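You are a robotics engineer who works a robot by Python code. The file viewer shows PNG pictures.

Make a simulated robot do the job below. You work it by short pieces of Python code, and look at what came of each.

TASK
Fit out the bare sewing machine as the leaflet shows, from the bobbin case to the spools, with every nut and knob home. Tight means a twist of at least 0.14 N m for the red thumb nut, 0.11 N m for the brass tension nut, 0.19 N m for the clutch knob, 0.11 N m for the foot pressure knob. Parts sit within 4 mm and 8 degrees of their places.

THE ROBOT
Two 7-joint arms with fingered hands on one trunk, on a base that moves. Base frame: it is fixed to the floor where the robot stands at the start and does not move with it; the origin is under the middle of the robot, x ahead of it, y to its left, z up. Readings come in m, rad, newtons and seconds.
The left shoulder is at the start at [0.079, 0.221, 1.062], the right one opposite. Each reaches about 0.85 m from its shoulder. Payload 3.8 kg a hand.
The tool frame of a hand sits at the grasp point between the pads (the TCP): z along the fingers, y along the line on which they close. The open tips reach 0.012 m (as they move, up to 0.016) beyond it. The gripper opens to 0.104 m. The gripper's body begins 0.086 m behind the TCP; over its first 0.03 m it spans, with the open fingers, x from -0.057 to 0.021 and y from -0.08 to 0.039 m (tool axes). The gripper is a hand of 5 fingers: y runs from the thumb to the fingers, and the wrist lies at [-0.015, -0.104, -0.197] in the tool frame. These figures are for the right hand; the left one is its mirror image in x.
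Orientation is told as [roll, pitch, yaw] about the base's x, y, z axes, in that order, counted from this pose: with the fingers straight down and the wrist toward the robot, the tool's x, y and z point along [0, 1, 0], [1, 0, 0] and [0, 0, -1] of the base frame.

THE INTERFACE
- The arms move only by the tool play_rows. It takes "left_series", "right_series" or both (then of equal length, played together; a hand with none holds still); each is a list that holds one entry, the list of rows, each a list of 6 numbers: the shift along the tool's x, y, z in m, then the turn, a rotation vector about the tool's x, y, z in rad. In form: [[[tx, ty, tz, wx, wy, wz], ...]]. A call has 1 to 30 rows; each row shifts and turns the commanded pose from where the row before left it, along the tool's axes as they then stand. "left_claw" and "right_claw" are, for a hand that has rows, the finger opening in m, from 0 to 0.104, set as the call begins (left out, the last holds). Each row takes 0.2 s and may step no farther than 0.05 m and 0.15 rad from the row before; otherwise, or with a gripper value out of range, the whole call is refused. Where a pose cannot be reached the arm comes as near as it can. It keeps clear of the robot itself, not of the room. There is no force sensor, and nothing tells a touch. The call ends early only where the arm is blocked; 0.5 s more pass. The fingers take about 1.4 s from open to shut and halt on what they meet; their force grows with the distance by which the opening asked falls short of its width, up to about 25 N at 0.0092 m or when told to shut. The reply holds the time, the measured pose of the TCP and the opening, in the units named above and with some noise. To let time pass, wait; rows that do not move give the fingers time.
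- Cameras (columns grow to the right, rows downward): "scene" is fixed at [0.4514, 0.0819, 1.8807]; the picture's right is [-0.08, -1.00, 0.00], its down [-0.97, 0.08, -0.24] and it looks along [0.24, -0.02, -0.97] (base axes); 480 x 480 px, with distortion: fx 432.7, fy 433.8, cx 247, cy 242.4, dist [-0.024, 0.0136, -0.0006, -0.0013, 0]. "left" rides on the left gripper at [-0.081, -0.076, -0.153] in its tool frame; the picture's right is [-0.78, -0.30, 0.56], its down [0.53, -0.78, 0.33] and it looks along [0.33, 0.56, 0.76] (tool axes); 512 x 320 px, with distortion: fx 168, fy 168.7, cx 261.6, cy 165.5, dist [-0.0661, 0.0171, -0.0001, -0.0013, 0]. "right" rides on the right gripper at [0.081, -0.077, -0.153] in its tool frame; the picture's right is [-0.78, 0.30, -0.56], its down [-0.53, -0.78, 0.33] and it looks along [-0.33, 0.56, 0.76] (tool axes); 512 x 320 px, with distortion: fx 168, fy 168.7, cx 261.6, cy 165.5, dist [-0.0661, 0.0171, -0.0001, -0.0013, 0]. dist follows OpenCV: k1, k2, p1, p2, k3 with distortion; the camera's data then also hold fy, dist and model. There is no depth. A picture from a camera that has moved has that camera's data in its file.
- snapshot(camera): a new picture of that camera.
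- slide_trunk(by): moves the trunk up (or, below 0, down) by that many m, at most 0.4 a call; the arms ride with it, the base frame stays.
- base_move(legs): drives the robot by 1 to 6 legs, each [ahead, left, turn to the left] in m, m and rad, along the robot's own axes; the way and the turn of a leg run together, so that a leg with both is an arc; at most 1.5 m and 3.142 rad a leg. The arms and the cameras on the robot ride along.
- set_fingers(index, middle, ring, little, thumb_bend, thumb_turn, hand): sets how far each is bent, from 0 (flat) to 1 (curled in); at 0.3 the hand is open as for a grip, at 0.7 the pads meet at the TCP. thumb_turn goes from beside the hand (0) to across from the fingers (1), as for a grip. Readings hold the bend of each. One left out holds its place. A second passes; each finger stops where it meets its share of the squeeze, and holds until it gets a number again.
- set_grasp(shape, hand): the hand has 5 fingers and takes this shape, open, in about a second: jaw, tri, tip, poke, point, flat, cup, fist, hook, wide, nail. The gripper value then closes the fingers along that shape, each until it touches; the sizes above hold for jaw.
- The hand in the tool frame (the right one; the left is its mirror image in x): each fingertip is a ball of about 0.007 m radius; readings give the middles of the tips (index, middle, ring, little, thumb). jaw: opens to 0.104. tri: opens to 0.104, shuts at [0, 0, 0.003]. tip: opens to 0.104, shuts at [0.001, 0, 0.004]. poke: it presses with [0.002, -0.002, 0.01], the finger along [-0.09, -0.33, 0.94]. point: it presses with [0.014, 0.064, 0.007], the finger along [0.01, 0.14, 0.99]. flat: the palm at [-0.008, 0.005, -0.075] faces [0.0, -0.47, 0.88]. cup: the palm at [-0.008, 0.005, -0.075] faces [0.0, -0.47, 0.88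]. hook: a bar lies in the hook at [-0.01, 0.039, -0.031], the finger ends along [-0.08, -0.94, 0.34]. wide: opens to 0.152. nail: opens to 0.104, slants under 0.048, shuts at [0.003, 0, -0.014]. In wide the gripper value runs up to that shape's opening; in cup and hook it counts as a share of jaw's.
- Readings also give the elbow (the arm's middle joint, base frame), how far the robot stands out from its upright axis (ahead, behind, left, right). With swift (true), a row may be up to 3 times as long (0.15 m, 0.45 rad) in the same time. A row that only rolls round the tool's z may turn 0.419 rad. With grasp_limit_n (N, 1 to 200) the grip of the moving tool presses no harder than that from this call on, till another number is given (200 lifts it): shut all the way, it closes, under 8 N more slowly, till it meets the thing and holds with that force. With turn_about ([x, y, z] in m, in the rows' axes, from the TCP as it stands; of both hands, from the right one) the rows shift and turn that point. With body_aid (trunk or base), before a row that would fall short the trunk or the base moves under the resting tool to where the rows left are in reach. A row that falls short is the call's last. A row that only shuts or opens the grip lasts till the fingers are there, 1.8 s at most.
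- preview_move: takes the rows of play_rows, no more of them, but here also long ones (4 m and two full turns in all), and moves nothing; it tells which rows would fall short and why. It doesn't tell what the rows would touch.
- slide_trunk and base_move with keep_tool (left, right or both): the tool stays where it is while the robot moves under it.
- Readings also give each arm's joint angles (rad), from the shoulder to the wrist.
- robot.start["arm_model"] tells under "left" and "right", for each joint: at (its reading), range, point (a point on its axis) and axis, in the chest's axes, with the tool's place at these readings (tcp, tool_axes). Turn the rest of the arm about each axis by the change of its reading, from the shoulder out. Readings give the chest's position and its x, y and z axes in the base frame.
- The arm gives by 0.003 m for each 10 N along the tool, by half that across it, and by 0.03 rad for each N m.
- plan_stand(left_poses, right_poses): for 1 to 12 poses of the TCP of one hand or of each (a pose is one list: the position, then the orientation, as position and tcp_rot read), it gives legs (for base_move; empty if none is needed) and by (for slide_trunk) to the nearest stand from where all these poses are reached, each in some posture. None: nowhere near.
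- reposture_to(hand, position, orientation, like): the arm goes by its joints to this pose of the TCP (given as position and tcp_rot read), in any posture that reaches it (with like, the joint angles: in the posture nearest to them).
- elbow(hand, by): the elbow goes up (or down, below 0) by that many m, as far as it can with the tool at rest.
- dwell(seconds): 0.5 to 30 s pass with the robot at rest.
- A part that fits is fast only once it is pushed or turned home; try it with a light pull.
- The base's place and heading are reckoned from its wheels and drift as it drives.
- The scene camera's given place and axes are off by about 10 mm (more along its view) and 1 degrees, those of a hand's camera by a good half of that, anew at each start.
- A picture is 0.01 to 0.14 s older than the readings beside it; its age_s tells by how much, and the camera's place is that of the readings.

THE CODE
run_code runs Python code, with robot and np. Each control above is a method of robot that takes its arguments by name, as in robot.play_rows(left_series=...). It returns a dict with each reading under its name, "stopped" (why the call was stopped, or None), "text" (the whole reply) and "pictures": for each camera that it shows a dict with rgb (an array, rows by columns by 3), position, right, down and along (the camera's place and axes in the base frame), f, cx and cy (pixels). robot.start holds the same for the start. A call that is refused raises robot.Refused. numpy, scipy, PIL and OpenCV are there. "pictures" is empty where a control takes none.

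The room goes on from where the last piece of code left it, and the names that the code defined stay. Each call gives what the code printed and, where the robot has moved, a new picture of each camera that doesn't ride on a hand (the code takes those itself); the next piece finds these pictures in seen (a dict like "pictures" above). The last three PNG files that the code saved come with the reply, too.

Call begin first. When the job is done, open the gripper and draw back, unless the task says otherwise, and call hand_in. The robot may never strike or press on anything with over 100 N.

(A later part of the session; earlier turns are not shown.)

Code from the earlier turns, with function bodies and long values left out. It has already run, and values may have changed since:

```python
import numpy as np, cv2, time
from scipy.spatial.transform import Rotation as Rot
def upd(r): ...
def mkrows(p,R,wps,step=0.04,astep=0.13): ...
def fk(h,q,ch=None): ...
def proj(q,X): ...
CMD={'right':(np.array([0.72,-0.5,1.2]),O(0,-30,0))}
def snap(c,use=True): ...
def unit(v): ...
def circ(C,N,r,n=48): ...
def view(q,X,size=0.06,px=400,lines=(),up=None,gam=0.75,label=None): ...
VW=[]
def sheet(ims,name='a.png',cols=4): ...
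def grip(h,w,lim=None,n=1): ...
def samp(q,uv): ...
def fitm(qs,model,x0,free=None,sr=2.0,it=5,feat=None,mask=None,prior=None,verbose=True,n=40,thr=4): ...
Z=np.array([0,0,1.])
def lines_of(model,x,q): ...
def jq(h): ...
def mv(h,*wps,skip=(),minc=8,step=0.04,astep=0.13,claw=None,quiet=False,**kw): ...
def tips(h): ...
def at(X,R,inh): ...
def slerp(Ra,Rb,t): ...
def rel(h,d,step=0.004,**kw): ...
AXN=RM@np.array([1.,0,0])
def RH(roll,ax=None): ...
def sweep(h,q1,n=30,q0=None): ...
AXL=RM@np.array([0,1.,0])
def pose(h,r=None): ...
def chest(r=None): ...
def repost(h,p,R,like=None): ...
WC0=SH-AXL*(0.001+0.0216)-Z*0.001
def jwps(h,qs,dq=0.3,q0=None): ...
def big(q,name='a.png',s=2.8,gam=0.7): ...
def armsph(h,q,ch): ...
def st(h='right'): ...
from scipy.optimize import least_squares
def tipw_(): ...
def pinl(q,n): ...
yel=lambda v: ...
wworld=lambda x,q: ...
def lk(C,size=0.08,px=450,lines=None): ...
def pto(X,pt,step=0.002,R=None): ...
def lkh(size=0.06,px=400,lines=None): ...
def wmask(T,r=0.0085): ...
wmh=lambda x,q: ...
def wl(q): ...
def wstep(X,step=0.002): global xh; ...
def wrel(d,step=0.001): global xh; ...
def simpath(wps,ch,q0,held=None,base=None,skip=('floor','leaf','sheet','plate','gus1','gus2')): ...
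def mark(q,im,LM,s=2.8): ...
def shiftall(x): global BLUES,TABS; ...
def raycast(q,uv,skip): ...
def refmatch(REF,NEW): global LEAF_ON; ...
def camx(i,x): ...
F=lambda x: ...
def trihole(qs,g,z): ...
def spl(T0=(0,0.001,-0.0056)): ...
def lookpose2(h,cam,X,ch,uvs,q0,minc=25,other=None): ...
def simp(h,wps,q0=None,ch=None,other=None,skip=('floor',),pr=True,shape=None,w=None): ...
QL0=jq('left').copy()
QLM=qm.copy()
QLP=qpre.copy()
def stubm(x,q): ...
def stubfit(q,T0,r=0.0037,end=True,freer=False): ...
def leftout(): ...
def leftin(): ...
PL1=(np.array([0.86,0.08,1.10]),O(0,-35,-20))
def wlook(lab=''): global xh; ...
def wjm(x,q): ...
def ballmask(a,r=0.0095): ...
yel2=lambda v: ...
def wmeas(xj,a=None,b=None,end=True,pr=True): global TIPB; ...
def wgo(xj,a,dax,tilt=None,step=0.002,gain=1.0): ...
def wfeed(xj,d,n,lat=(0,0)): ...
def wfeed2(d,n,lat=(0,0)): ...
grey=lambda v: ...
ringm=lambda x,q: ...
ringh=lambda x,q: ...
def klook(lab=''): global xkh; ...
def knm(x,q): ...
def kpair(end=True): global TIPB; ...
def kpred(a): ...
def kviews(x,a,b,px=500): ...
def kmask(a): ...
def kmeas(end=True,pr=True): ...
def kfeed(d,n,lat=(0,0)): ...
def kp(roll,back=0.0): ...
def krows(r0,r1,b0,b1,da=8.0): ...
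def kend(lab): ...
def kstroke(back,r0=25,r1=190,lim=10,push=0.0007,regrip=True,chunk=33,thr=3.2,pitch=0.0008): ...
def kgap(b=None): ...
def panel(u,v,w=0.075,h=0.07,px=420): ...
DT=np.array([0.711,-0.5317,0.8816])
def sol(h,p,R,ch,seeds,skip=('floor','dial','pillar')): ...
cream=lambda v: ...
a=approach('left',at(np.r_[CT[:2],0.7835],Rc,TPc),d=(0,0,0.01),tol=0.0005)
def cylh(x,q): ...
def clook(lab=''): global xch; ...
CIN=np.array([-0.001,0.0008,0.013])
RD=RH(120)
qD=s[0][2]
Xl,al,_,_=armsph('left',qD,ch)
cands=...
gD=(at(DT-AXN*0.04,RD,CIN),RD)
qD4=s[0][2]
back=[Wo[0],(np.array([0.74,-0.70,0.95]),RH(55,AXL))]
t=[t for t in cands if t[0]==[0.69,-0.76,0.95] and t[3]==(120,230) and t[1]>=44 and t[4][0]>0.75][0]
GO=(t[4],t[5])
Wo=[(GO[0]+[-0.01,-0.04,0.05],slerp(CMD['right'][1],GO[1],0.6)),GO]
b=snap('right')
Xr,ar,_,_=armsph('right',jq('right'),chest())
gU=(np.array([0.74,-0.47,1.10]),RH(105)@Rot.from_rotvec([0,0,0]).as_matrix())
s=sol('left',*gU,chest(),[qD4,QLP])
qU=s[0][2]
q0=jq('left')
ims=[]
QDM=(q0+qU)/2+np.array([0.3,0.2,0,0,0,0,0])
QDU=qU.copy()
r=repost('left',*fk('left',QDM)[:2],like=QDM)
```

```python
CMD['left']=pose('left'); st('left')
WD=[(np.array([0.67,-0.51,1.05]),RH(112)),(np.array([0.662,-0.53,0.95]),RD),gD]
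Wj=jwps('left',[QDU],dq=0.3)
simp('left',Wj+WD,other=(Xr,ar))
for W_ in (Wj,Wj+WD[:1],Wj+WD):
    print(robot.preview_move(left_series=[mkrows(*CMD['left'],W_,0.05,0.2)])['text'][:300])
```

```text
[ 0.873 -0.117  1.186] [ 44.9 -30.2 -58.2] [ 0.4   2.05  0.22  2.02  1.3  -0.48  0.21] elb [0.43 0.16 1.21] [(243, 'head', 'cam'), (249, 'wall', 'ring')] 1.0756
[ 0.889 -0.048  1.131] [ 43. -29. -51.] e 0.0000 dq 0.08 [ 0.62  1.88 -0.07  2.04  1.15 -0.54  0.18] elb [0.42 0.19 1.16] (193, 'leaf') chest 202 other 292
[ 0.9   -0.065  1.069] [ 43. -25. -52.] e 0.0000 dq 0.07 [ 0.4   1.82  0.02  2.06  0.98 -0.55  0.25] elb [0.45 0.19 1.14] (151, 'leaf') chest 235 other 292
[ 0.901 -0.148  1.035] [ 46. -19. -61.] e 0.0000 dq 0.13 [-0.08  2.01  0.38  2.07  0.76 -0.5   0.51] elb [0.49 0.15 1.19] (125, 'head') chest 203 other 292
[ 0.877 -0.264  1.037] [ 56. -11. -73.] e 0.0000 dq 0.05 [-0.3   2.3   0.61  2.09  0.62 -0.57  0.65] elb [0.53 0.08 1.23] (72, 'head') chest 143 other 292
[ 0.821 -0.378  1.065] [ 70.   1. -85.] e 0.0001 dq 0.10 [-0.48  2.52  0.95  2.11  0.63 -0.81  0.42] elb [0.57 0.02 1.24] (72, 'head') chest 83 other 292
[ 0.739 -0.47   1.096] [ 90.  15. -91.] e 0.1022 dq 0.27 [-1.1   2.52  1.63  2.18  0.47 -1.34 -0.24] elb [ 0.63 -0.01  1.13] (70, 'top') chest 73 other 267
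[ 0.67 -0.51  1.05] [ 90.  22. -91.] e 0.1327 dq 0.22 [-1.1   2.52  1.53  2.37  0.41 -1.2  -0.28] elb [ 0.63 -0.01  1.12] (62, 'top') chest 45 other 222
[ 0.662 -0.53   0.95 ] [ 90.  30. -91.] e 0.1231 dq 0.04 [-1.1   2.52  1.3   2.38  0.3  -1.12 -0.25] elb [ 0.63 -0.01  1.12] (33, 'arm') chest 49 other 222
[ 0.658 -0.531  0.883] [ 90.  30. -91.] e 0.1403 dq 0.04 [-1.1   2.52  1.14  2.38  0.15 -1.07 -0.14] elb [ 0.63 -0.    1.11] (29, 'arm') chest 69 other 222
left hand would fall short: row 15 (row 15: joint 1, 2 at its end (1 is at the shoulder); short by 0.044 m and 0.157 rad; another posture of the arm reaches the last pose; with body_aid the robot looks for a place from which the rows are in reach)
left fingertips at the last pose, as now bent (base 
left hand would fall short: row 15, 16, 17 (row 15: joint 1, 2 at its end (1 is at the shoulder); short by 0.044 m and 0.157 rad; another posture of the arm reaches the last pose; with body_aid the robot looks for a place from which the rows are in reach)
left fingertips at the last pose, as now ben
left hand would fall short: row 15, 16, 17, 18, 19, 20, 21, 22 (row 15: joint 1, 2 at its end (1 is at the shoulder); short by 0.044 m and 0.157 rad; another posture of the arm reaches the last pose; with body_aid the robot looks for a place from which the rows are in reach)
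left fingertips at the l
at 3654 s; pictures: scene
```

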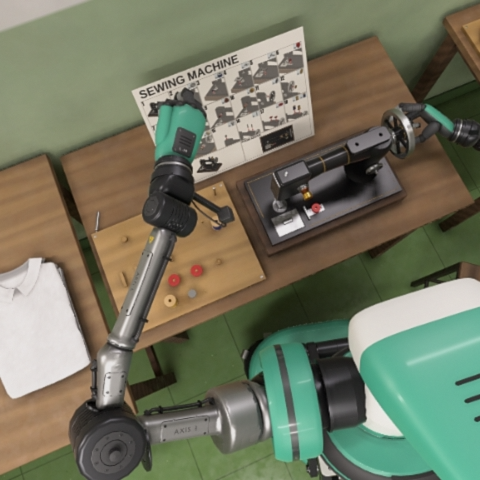

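```python
upd(robot.elbow(hand='left',by=-0.20)); CMD['left']=pose('left'); st('left')
Wj=jwps('left',[QDU],dq=0.3)
simp('left',Wj+WD,other=(Xr,ar)); print(sweep('left',QDU))
print(robot.preview_move(left_series=[mkrows(*CMD['left'],Wj+WD,0.05,0.2)])['text'][:300])
```

```text
[ 0.873 -0.118  1.185] [ 44.7 -30.1 -58.1] [-0.98  1.73  1.83  2.01  1.17 -0.89 -0.02] elb [0.5  0.17 1.09] [(218, 'shirt', 'arm'), (231, 'side', 'arm')] 1.0697
[ 0.881 -0.04   1.164] [ 47. -26. -50.] e 0.0000 dq 0.03 [-0.99  1.61  1.82  2.02  1.09 -0.95 -0.06] elb [0.47 0.19 1.08] (211, 'shirt') chest 203 other 290
[0.88  0.025 1.131] [ 47. -24. -42.] e 0.0000 dq 0.03 [-1.02  1.5   1.78  2.04  1.03 -0.95 -0.07] elb [0.44 0.2  1.07] (203, 'side') chest 229 other 290
[0.878 0.063 1.086] [ 45. -21. -37.] e 0.0000 dq 0.03 [-1.07  1.41  1.73  2.05  0.99 -0.91 -0.04] elb [0.42 0.2  1.06] (195, 'side') chest 256 other 290
[0.881 0.062 1.038] [ 41. -20. -35.] e 0.0000 dq 0.04 [-1.1   1.39  1.65  2.06  0.94 -0.86  0.03] elb [0.41 0.2  1.06] (180, 'leaf') chest 272 other 290
[0.89  0.022 1.   ] [ 39. -18. -38.] e 0.0000 dq 0.03 [-1.1   1.46  1.55  2.07  0.89 -0.82  0.11] elb [0.43 0.2  1.06] (138, 'leaf') chest 267 other 290
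[ 0.899 -0.052  0.982] [ 39. -17. -45.] e 0.0000 dq 0.04 [-1.1   1.6   1.48  2.08  0.84 -0.81  0.18] elb [0.47 0.19 1.07] (108, 'leaf') chest 243 other 290
[ 0.898 -0.147  0.988] [ 43. -16. -55.] e 0.0000 dq 0.04 [-1.1   1.79  1.48  2.09  0.78 -0.83  0.23] elb [0.52 0.16 1.08] (100, 'head') chest 209 other 290
[ 0.879 -0.249  1.013] [ 50. -13. -67.] e 0.0000 dq 0.04 [-1.08  2.01  1.49  2.1   0.72 -0.89  0.21] elb [0.56 0.12 1.1 ] (65, 'head') chest 168 other 290
[ 0.841 -0.343  1.046] [ 61.  -7. -79.] e 0.0000 dq 0.04 [-1.02  2.25  1.5   2.11  0.66 -0.99  0.15] elb [0.6  0.06 1.12] (60, 'head') chest 124 other 290
[ 0.791 -0.419  1.072] [ 74.   3. -88.] e 0.0000 dq 0.05 [-0.95  2.49  1.47  2.12  0.59 -1.11  0.05] elb [0.62 0.   1.15] (68, 'head') chest 89 other 273
[ 0.741 -0.472  1.086] [ 89.  16. -91.] e 0.1022 dq 0.11 [-1.1   2.52  1.63  2.18  0.47 -1.34 -0.24] elb [ 0.63 -0.01  1.12] (68, 'top') chest 80 other 263
[ 0.67 -0.51  1.05] [ 90.  22. -91.] e 0.1929 dq 0.05 [-1.1   2.52  1.61  2.32  0.55 -1.57 -0.13] elb [ 0.63 -0.01  1.12] (53, 'head') chest 52 other 233
[ 0.662 -0.53   0.95 ] [ 90.  30. -91.] e 0.1205 dq 0.36 [-1.1   2.52  1.32  2.39  0.31 -1.14 -0.27] elb [ 0.63 -0.01  1.11] (33, 'arm') chest 45 other 220
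[ 0.658 -0.531  0.883] [ 90.  30. -91.] e 0.1368 dq 0.04 [-1.1   2.52  1.16  2.39  0.16 -1.08 -0.15] elb [ 0.63 -0.01  1.1 ] (29, 'arm') chest 66 other 219
((60.3, 'head', 'thumb', 0.76), 250.7)
every row is in reach
left fingertips at the last pose, as now bent (base frame): [[0.789, -0.357, 0.868], [0.79, -0.365, 0.885], [0.722, -0.373, 0.908], [0.718, -0.378, 0.919], [0.782, -0.334, 0.893]]
at 3657 s; pictures: scene
```

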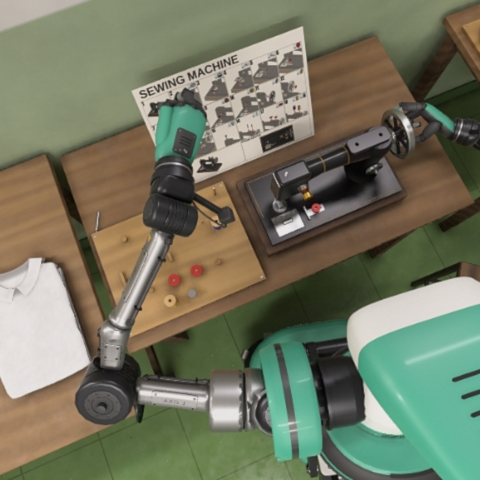

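```python
g0=(np.array([0.815,0.11,1.10]),PL1[1]); simp('left',[g0]); mv('left',g0,step=0.03); st('left')
print(sweep('left',QL0),sweep('left',QLM,30,QL0),sweep('left',QLP,30,QLM))
r=repost('left',*fk('left',QL0)[:2],like=QL0); st('left')
assert jq('left')[1]<1.45 and sweep('left',QLM)[0][0]>40
r=repost('left',*fk('left',QLM)[:2],like=QLM); st('left')
assert jq('left')[1]<1.3 and sweep('left',QLP)[0][0]>40
r=repost('left',*fk('left',QLP)[:2],like=QLP); st('left'); CMD['left']=pose('left')
simp('left',WD,other=(Xr,ar))
```

```text
[0.815 0.11  1.1  ] [ -0. -35. -20.] e 0.0000 dq 0.06 [-0.97  1.17  1.75  1.87  1.82 -0.86 -0.21] elb [0.35 0.21 1.03] (179, 'side') chest 208 other 999
mv left (179.2, 'side', 'arm') (592.4, 'index', 'index')
[0.816 0.111 1.102] [  0.3 -35.2 -20.3] [-0.76  1.18  1.61  1.87  1.75 -0.93 -0.19] elb [0.36 0.21 1.02] [(161, 'side', 'arm'), (218, 'shirt', 'arm')] 1.0719
((103.4, 'side', 'arm', 0.76), 605.5) ((103.1, 'yellow', 'arm', 0.69), 524.7) ((99.5, 'head', 'arm', 1.0), 213.6)
[ 0.841 -0.052  1.098] [  0.3 -35.1 -35.1] [ 1.14  1.87 -0.62  1.98  2.07 -0.52 -0.22] elb [0.39 0.2  1.13] [(244, 'head', 'index'), (260, 'side', 'arm')] 1.0743
Traceback (most recent call last):
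  File "code791", line 4, in <module>
    assert jq('left')[1]<1.45 and sweep('left',QLM)[0][0]>40
           ^^^^^^^^^^^^^^^^^^^^^^^^^^^^^^^^^^^^^^^^^^^^^^^^^
AssertionError
at 3663 s; pictures: scene
```

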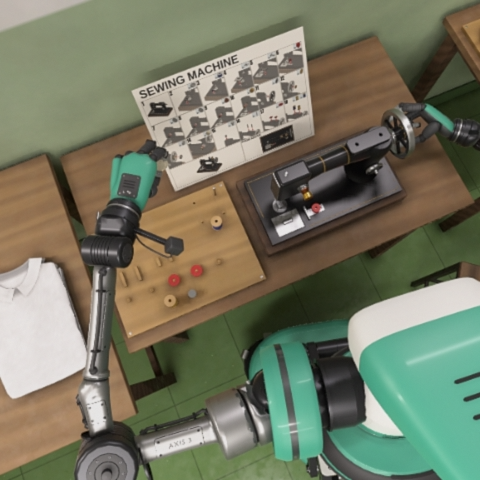

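```python
print(sweep('left',QLM))
r=repost('left',*fk('left',QLM)[:2],like=QLM); st('left'); CMD['left']=pose('left')
if jq('left')[1]<1.4 and sweep('left',QLP)[0][0]>40:
    r=repost('left',*fk('left',QLP)[:2],like=QLP); st('left'); CMD['left']=pose('left')
    simp('left',WD,other=(Xr,ar))
ims=[]; clook('up'); sheet(ims,'b.png',1)
```

```text
((129.7, 'yellow', 'arm', 1.0), 524.1)
[ 0.908 -0.171  1.158] [ 37.4 -25.8 -46.9] [ 1.99  1.13 -1.18  1.89  0.95 -1.13  0.19] elb [0.56 0.12 1.1 ] [(197, 'head', 'cam'), (200, 'hstud', 'cam')] 1.0748
[ 0.748 -0.499  1.129] [ 89.1  -6.1 -67.7] [ 2.09  0.09 -1.59  1.79  0.23 -1.71  0.14] elb [ 0.62 -0.16  1.15] [(112, 'wheelM', 'index'), (124, 'top', 'index')] 1.0744
[ 0.67 -0.51  1.05] [ 90.  22. -91.] e 0.0000 dq 0.05 [ 2.1   0.2  -1.64  2.12  0.46 -1.51 -0.17] elb [ 0.63 -0.13  1.15] (73, 'pillar') chest 29 other 135
[ 0.662 -0.53   0.95 ] [ 90.  30. -91.] e 0.0000 dq 0.03 [ 1.99  0.04 -1.83  2.01  0.37 -1.53 -0.13] elb [ 0.63 -0.18  1.11] (42, 'wheelM') chest 33 other 115
[ 0.658 -0.531  0.883] [ 90.  30. -91.] e 0.0000 dq 0.04 [ 1.89 -0.02 -1.96  1.96  0.24 -1.53 -0.03] elb [ 0.63 -0.19  1.08] (41, 'wheelM') chest 53 other 113
up 1787 [ 0.1 -0.2 -0.6] w 19.1 [[-8.5, 15.8, 2.9], [9.6, 15.1, 2.8], [0.1, -15.8, 3.2]]
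at 3668 s; pictures: scene, b.png
```

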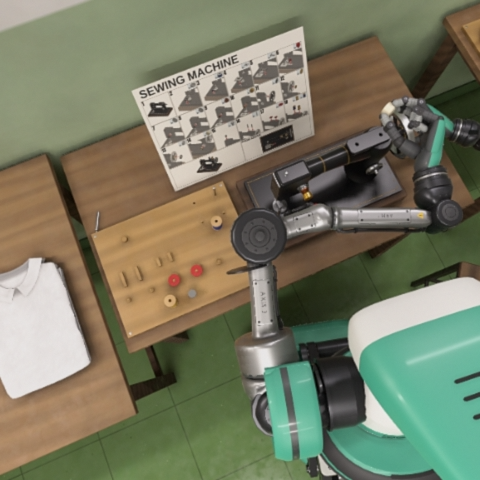

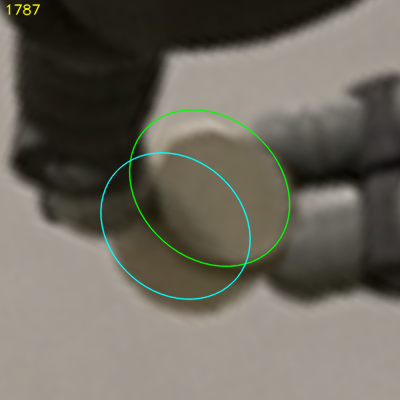

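```python
ims=[]
mv('left',*WD,step=0.02,minc=20); st('left'); grip('left',0.0,8); a=snap('left'); b=snap('right'); print(a['nm'],b['nm'],(tips('left')[[0,1,4]]*1e3).round(1).tolist())
xch=np.array([-0.0011,0.0009,-0.0006,0,0,0.0128,0.0135]); b['hand']=a; C=a['vp']+a['vR']@[0,0,0.006]
big(a,'a.png'); sheet([view(a,C,0.05,500,lines_of(cylh,xch,a)[:2],gam=0.7),view(b,C,0.05,500,lines_of(cylh,xch,b)[:2],gam=0.8),view(a,DT,0.05,500,gam=0.6)],'b.png',3)
```

```text
mv left (37.3, 'bed', 'index') (135.6, 'mid', 'thumb')
[ 0.657 -0.53   0.882] [ 90.1  30.1 -90.4] [ 1.88 -0.02 -1.97  1.96  0.23 -1.53 -0.03] elb [ 0.63 -0.19  1.08] [(42, 'bed', 'index'), (45, 'dial', 'index')] 1.0758
43 41 [[-8.5, 15.8, 2.9], [8.3, 15.4, 2.9], [-1.2, -16.1, 2.5]]
at 3672 s; pictures: scene, a.png, b.png
```

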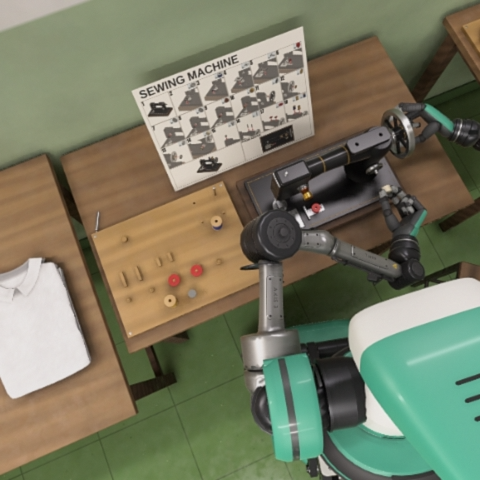

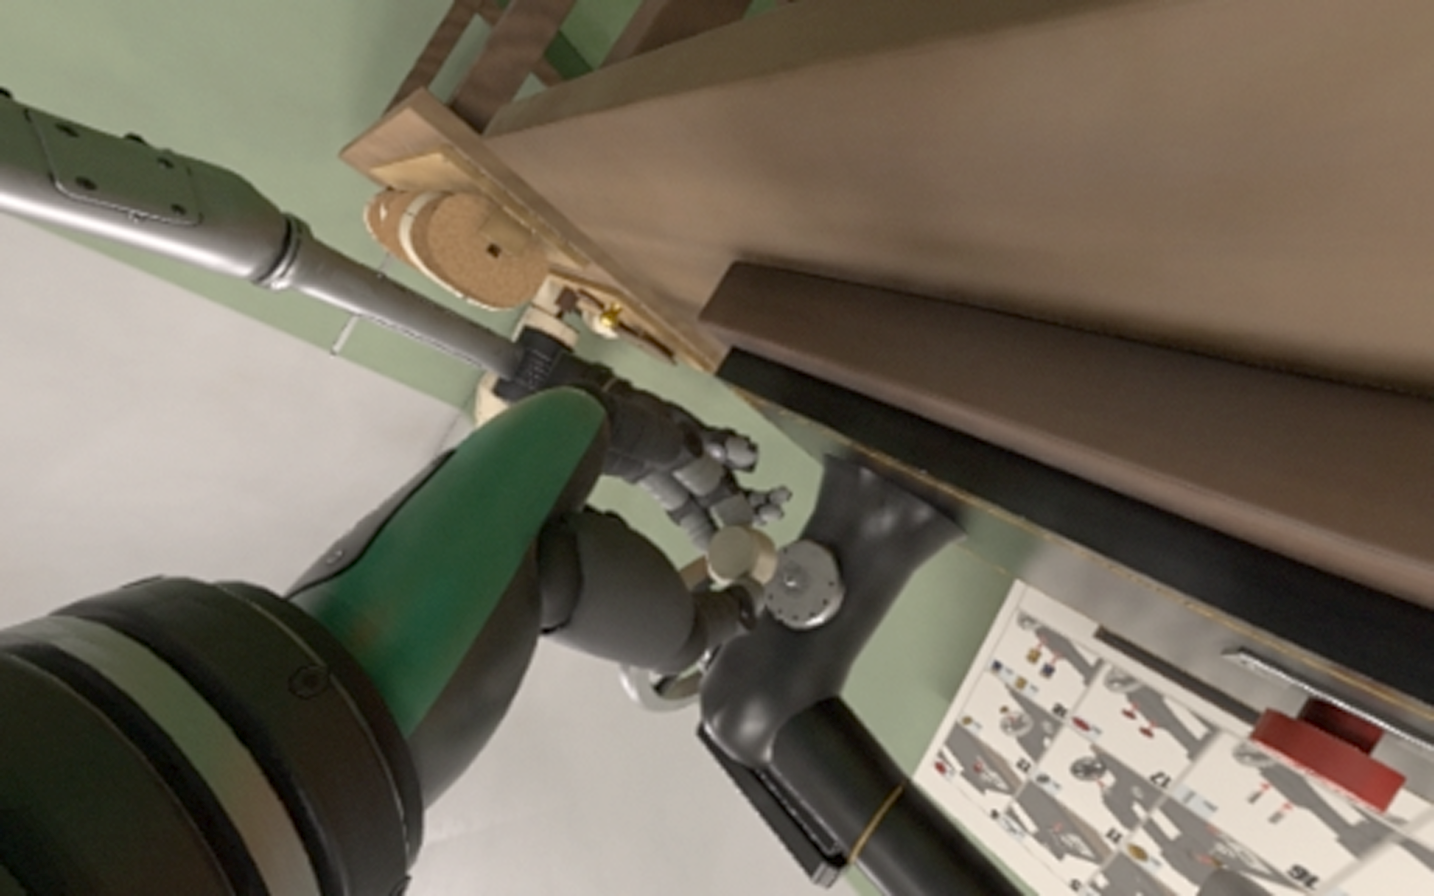

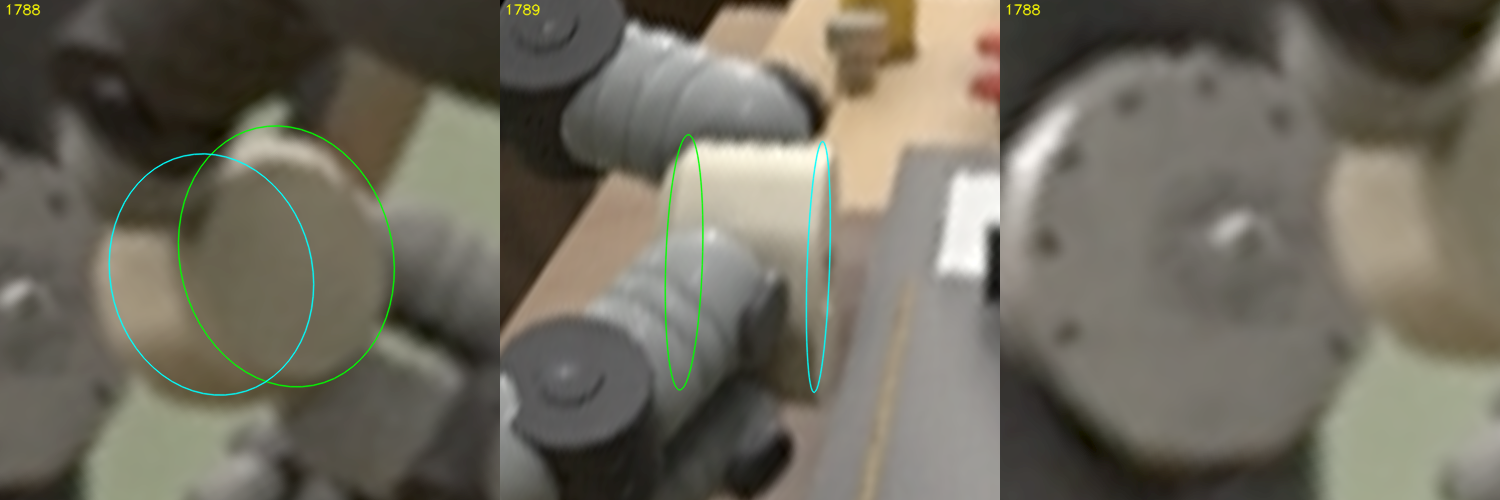

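```python
def dialm(x,q):
    T=x[:3]; return [(circ(T+AXN*0.0092,AXN,x[3],72),'hull',0),(circ(T+AXN*0.016,AXN,x[3],72),'hull',0),(circ(T+AXN*0.0003,AXN,0.0036,24),'all',0),(circ(T+AXN*0.009,AXN,0.0036,24),'all',0)]
def occl(a,extra):
    T=a['vp']+np.vstack([a['tips'][[0,1,4]],a['tips'][[0,1,4]]*[1,1.15,1]+[0,0,-0.012],a['tips'][[0,1,4]]*[1,1.4,1]+[0,0,-0.026],[[0.005,-0.025,-0.07]]])@a['vR'].T; rr=np.r_[[0.0095]*3,[0.0105]*3,[0.013]*3,0.03]
    if extra: T=np.vstack([T]+[e[0] for e in extra]); rr=np.r_[rr,[e[1] for e in extra]]
    def m(q,P):
        v=q['position']-P; v/=np.linalg.norm(v,axis=1)[:,None]; D=T[None]-P[:,None]; s=(D*v[:,None]).sum(2); dist=np.linalg.norm(D-s[...,None]*v[:,None],axis=2)
        return ((dist>rr)|(s<-0.004)).all(1)
    return m
def dialfit(q,a,T0,r=0.0208,freer=False):
    d0=unit(T0-q['position']); e1=unit(np.cross(d0,Z)); e2=np.cross(d0,e1); mk=lambda y:np.r_[T0+e1*y[0]+e2*y[1],y[2]]; y=np.array([0,0,r])
    oc=occl(a,[(a['vp']+a['vR']@[0,0,0.007],0.0165)]+([(WC0+[0,0.008,0],0.064)] if q['cam']=='right' else []))
    for k in range(2): y=fitm([q],lambda y,q:dialm(mk(y),q),y,free=[0,1]+([2] if freer else []),sr=2.2 if k==0 else 1.3,it=4,mask=lambda q,P,j:oc(q,P)&(j<2),verbose=False)
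    return mk(y)
a['tips']=tips('left').copy()
xa=dialfit(a,a,DT,freer=True); xb=dialfit(b,a,DT+[-0.0015,0,0.002],freer=True); print((xa[:3]-DT)*1e3,xa[3],(xb[:3]-DT)*1e3,xb[3])
sheet([view(a,DT,0.06,600,lines_of(dialm,xa,a),gam=0.6),view(b,DT,0.06,600,lines_of(dialm,xb,b),gam=0.8)],'b.png',2)
```

```text
[-0.0157  0.2386  0.8908] 0.02100140421727228 [-1.4838 -0.3378  0.8751] 0.01921641900425446
at 3672 s; pictures: b.png
```

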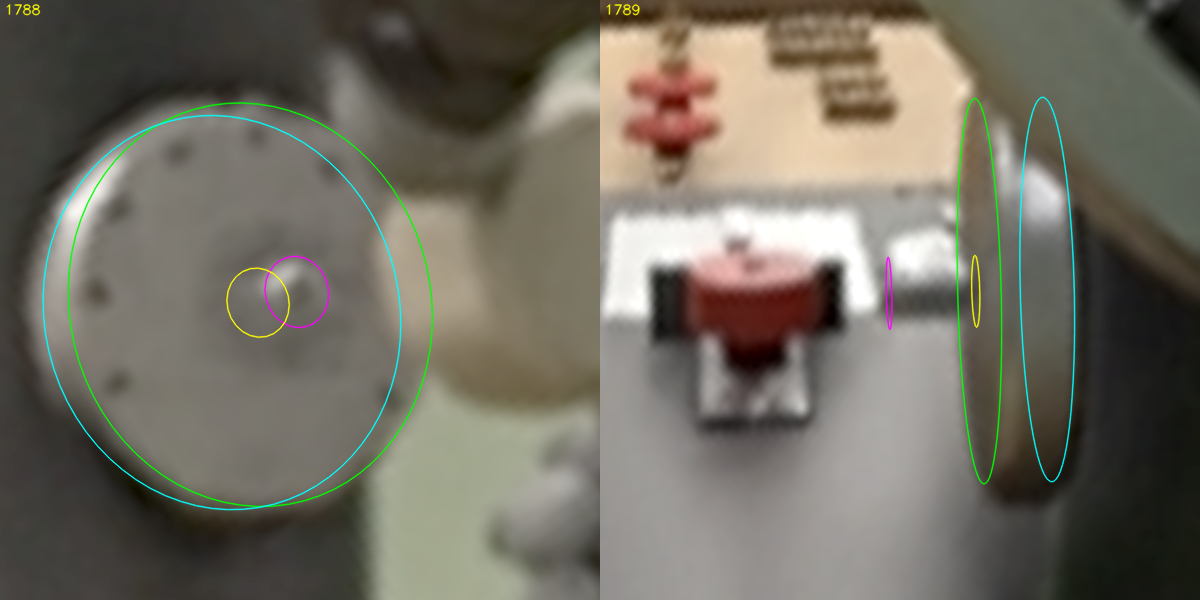

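```python
iv=len(VW)-2; assert VW[iv][0] is a
def vpt(i,u,v):
    q,o,e1,e2,ppm=VW[i]; return q,o+e1*u/ppm+e2*v/ppm
def onplane(q,X,P0,nrm): d=X-q['position']; return q['position']+d*((P0-q['position'])@nrm/(d@nrm))
FACE=DT+AXN*0.0085
MK=np.array([onplane(*vpt(iv,u,v),FACE,AXN) for u,v in [(97,292),(115,207),(178,152),(257,134),(330,170),(118,383),(397,402)]])
def marks(q,MK,r=0.0022):
    out=[]
    for X in MK:
        g=np.mgrid[-r:r:0.0002,-r:r:0.0002].reshape(2,-1).T; P=X+np.outer(g[:,0],AXL)+np.outer(g[:,1],Z); v=samp(q,proj(q,P)).astype(float).mean(1); w=np.clip((np.percentile(v,70)+v.min())/2-v,0,None); out.append((P*w[:,None]).sum(0)/w.sum())
    return np.array(out)
MK=marks(a,marks(a,MK)); Y=np.c_[(MK-FACE)@AXL,(MK-FACE)[:,2]]
s=least_squares(lambda x:np.linalg.norm(Y-x[:2],axis=1)-x[2],[0,0,0.017]); print(s.x*1e3,(s.fun*1e3).round(2),np.degrees(np.arctan2(Y[:,1]-s.x[1],Y[:,0]-s.x[0])).round(0))
DA=DT+AXL*s.x[0]+Z*s.x[1]; MKrel=MK-DA; DB=onplane(*vpt(iv+1,288,275),DT,AXL); print((DB-DT)*1e3)
CIN=np.array([-0.0005,0.0012,0.0140])
mv('left',(at(DA-AXN*0.012,RD,CIN),RD),step=0.006,minc=8,skip=('dial',)); grip('left',0.0,8); a=snap('left'); b=snap('right'); a['tips']=tips('left').copy()
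sheet([view(a,DA,0.06,600,gam=0.6),view(b,DB,0.06,600,gam=0.8)],'b.png',2)
```

```text
[ 0.6216  0.2832 17.784 ] [-0.09  0.09 -0.02  0.22 -0.25 -0.04  0.09] [   1.   30.   60.   90.  119.  -29. -151.]
[-1.2     0.0111  2.6364]
mv left (27.6, 'pillar', 'index') (116.6, 'mid', 'thumb')
at 3674 s; pictures: scene, b.png
```

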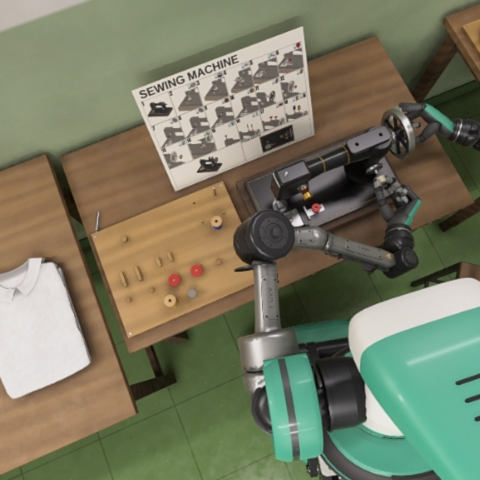

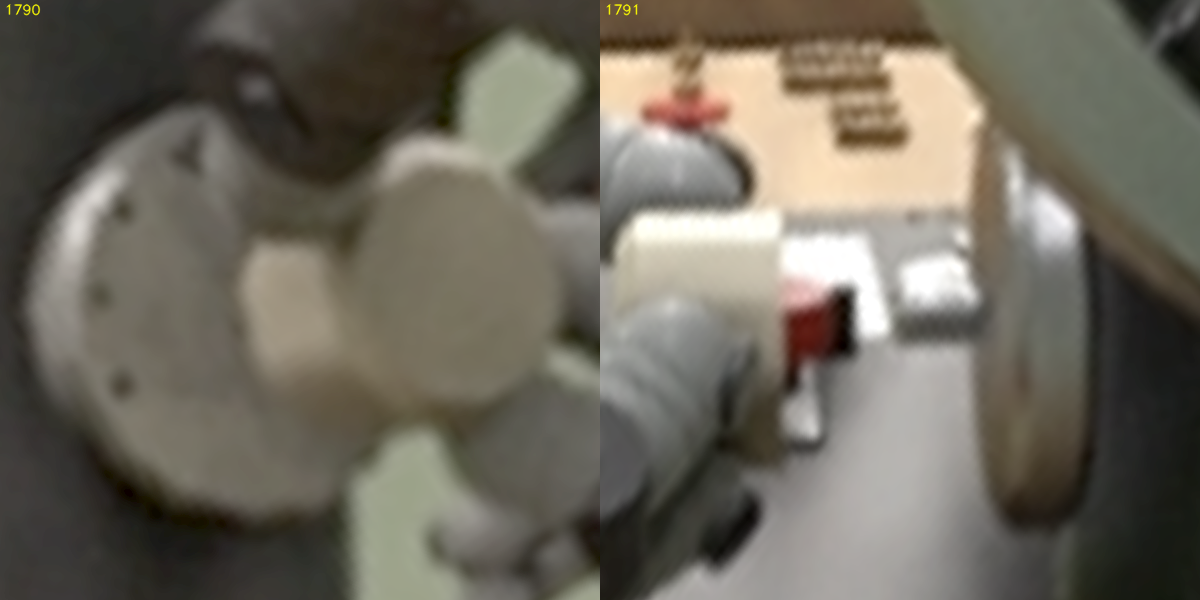

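```python
import inspect
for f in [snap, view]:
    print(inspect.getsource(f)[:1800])
print(AXN,AXL,RD.round(3))
a=snap('left'); b=snap('right')
print(a['position'],b['position'],a['vp'],CMD['left'][0])
KB=a['vp']+a['vR']@CIN
print('KB',KB,'DA',DA,'DB',DB)
sheet([view(a,DA,0.07,600),view(b,DA,0.07,600)],'a.png',2)
big(a,'b.png'); big(b,'c.png')
```

```text
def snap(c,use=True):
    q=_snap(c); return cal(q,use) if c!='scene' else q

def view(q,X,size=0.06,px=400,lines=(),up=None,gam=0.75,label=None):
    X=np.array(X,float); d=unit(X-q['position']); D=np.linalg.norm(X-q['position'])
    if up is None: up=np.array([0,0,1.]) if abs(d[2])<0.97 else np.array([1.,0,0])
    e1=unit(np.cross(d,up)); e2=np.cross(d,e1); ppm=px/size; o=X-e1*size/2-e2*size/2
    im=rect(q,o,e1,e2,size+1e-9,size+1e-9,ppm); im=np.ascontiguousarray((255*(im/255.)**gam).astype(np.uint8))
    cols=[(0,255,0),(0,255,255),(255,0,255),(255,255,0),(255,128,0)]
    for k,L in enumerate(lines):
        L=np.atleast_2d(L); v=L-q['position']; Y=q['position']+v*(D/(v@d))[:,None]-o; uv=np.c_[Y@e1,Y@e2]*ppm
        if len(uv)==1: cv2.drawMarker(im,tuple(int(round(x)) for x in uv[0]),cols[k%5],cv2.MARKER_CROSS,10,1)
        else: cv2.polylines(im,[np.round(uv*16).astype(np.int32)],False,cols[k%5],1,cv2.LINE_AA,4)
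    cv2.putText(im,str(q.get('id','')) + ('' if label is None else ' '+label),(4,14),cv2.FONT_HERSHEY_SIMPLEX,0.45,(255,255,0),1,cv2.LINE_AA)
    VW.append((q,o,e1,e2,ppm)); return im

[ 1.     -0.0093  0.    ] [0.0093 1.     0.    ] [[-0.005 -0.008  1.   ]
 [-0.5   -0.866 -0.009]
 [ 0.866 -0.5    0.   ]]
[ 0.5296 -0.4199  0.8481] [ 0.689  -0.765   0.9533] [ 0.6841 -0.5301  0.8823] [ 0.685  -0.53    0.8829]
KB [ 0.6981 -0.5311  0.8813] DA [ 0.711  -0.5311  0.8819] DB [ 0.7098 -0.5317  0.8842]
at 3674 s; pictures: a.png, b.png, c.png
```

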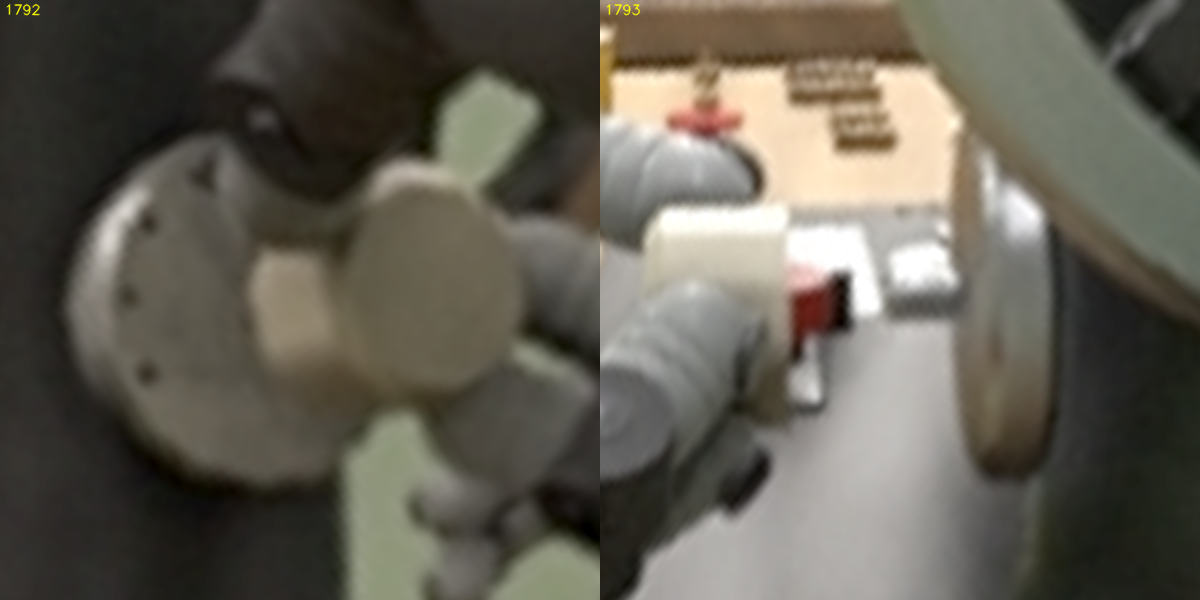

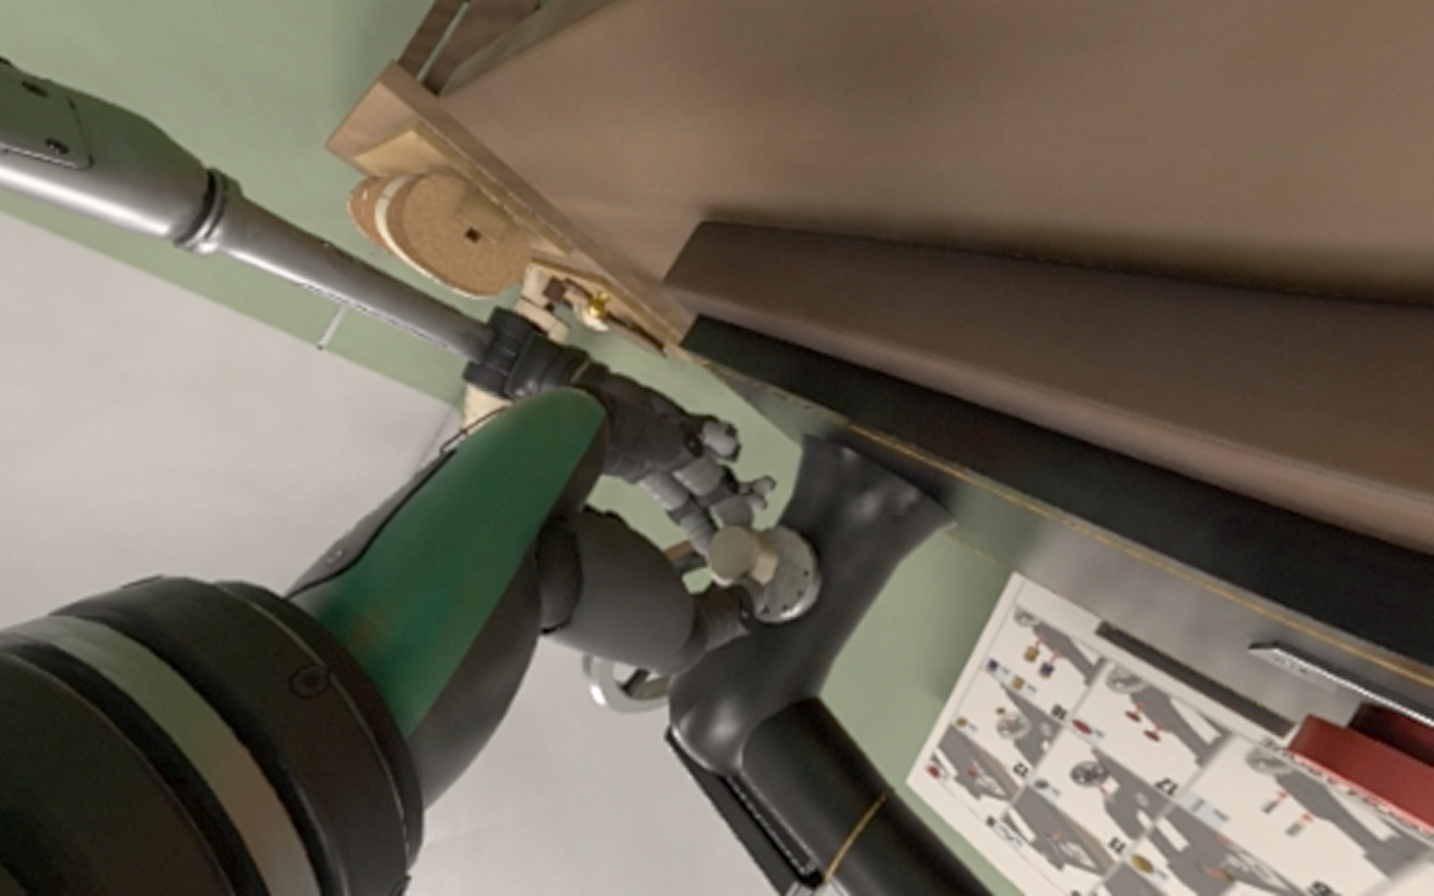

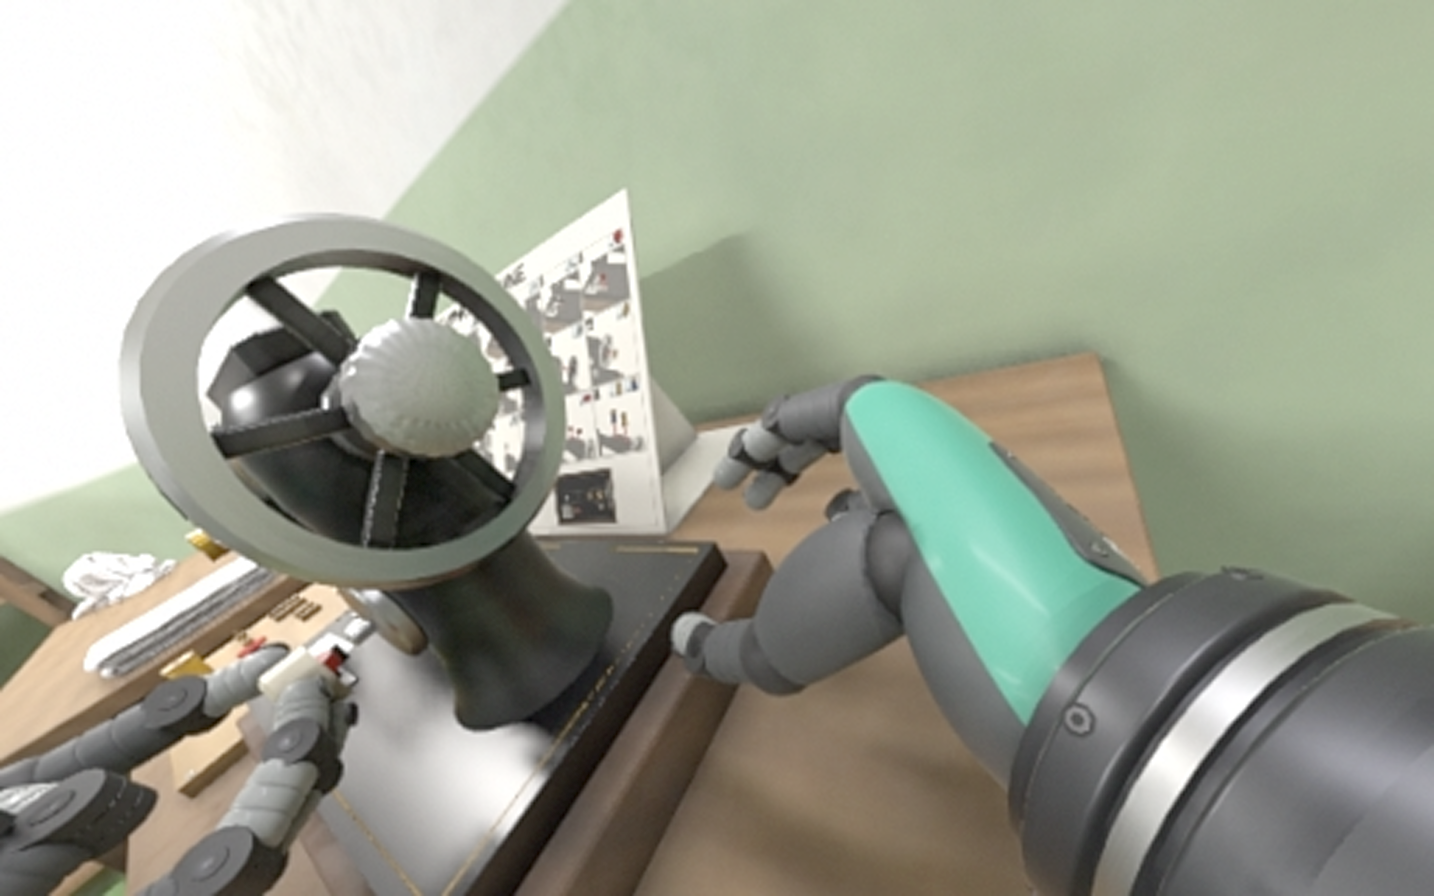

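```python
rel('left',Z*0.0025+AXN*0.0075,step=0.002)
a=snap('left'); b=snap('right')
kn=lambda x,q:[(circ(x[:3],unit(AXN+AXL*x[3]+Z*x[4]),x[5]),'hull',0),(circ(x[:3]-unit(AXN+AXL*x[3]+Z*x[4])*x[6],unit(AXN+AXL*x[3]+Z*x[4]),x[5]),'hull',0)]
xk=np.r_[DA-AXN*0.0042,0,0,0.0125,0.0145]
Ls=lambda q:lines_of(kn,xk,q)+[circ(DA,AXN,0.004),circ(DA+AXN*0.009,AXN,0.022)]
sheet([view(a,DA,0.06,600),view(b,DA,0.06,600),view(a,DA,0.06,600,Ls(a)),view(b,DA,0.06,600,Ls(b))],'a.png',2)
print(a['vp']-CMD['left'][0], a['nm'],b['nm'])
```

```text
[-0.0009 -0.0007 -0.0005] 42 41
at 3675 s; pictures: scene, a.png
```

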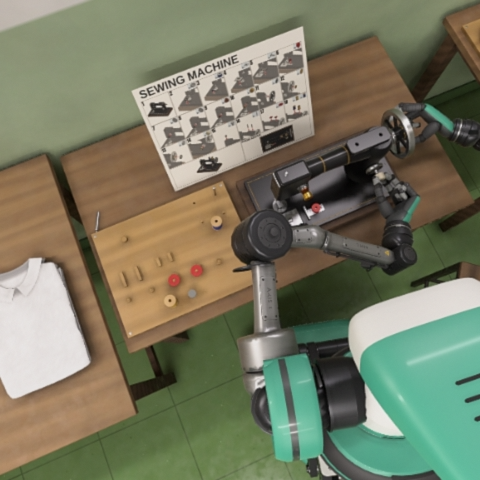

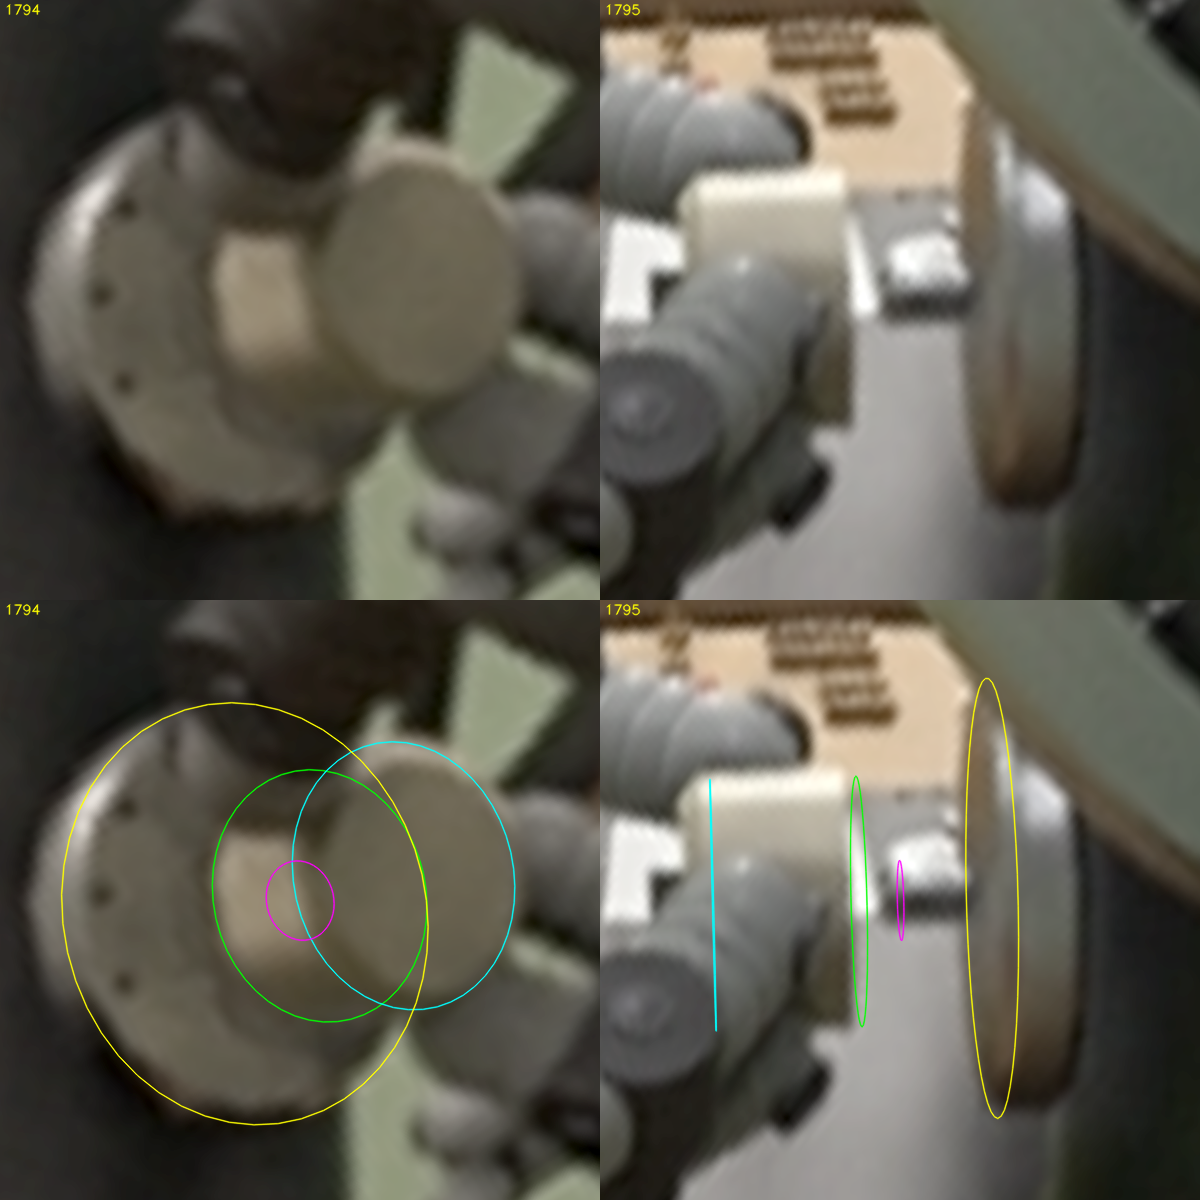

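```python
rel('left',Z*0.0014+AXN*0.002,step=0.002)
a=snap('left'); b=snap('right')
print(MKrel*1e3)
M=marks(a,MK); M=marks(a,M); print((M-MK)*1e3, 'centre', (M-MKrel).mean(0), 'DA',DA)
def stackv(h,X,size,px,n=3,lines=(),gam=0.75):
    ims=[]; qs=[]
    for i in range(n):
        q=snap(h); qs.append(q)
    q0=qs[0]; q1=dict(q0); q1['rgb']=np.mean([q['rgb'].astype(float) for q in qs],0).round().astype(np.uint8)
    for k in list(q1):
        if k.startswith('_') : q1.pop(k)
    return q1
print([k for k in a.keys()])
xk=np.r_[DA-AXN*0.003,0,0,0.0125,0.0165]
Ls=lambda q:lines_of(kn,xk,q)+[circ(DA,AXN,0.004),circ(DA+AXN*0.009,AXN,0.022)]
sheet([view(a,DA,0.05,600,gam=0.6),view(b,DA,0.05,600,gam=1.2),view(a,DA,0.05,600,Ls(a),gam=0.6),view(b,DA,0.05,600,Ls(b),gam=1.2)],'a.png',2)
print(a['vp']-CMD['left'][0], a['nm'],b['nm'])
```

```text
[[  8.6633  17.6166   0.3257]
 [  8.6428  15.3941   8.9484]
 [  8.582    8.8256  15.3682]
 [  8.5002  -0.0129  18.0044]
 [  8.4201  -8.6729  15.2791]
 [  8.643   15.4166  -8.6514]
 [  8.3551 -15.6987  -8.6798]]
[[ 0.0012  0.1259 -0.1607]
 [-0.001  -0.1085  0.1934]
 [ 0.023   2.4827  0.3141]
 [-0.0254 -2.743  -0.2279]
 [ 0.019   2.0589  2.0831]
 [-0.002  -0.2152  0.1514]
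 [ 0.0075  0.8153 -2.4347]] centre [ 0.711  -0.5307  0.8819] DA [ 0.711  -0.5311  0.8819]
['position', 'right', 'down', 'along', 'f', 'cx', 'cy', 'fy', 'dist', 'model', 'age_s', 'rgb', 'cam', 'tp', 'tR', 'tips', 'q', 'ch', 'cmd', 'Rn', 'pn', 'rd', 'id', 'vp', 'vR', 'nm', 'm', 'dx', 'spl']
[-0.0013 -0.0004 -0.0014] 42 41
at 3676 s; pictures: scene, a.png
```

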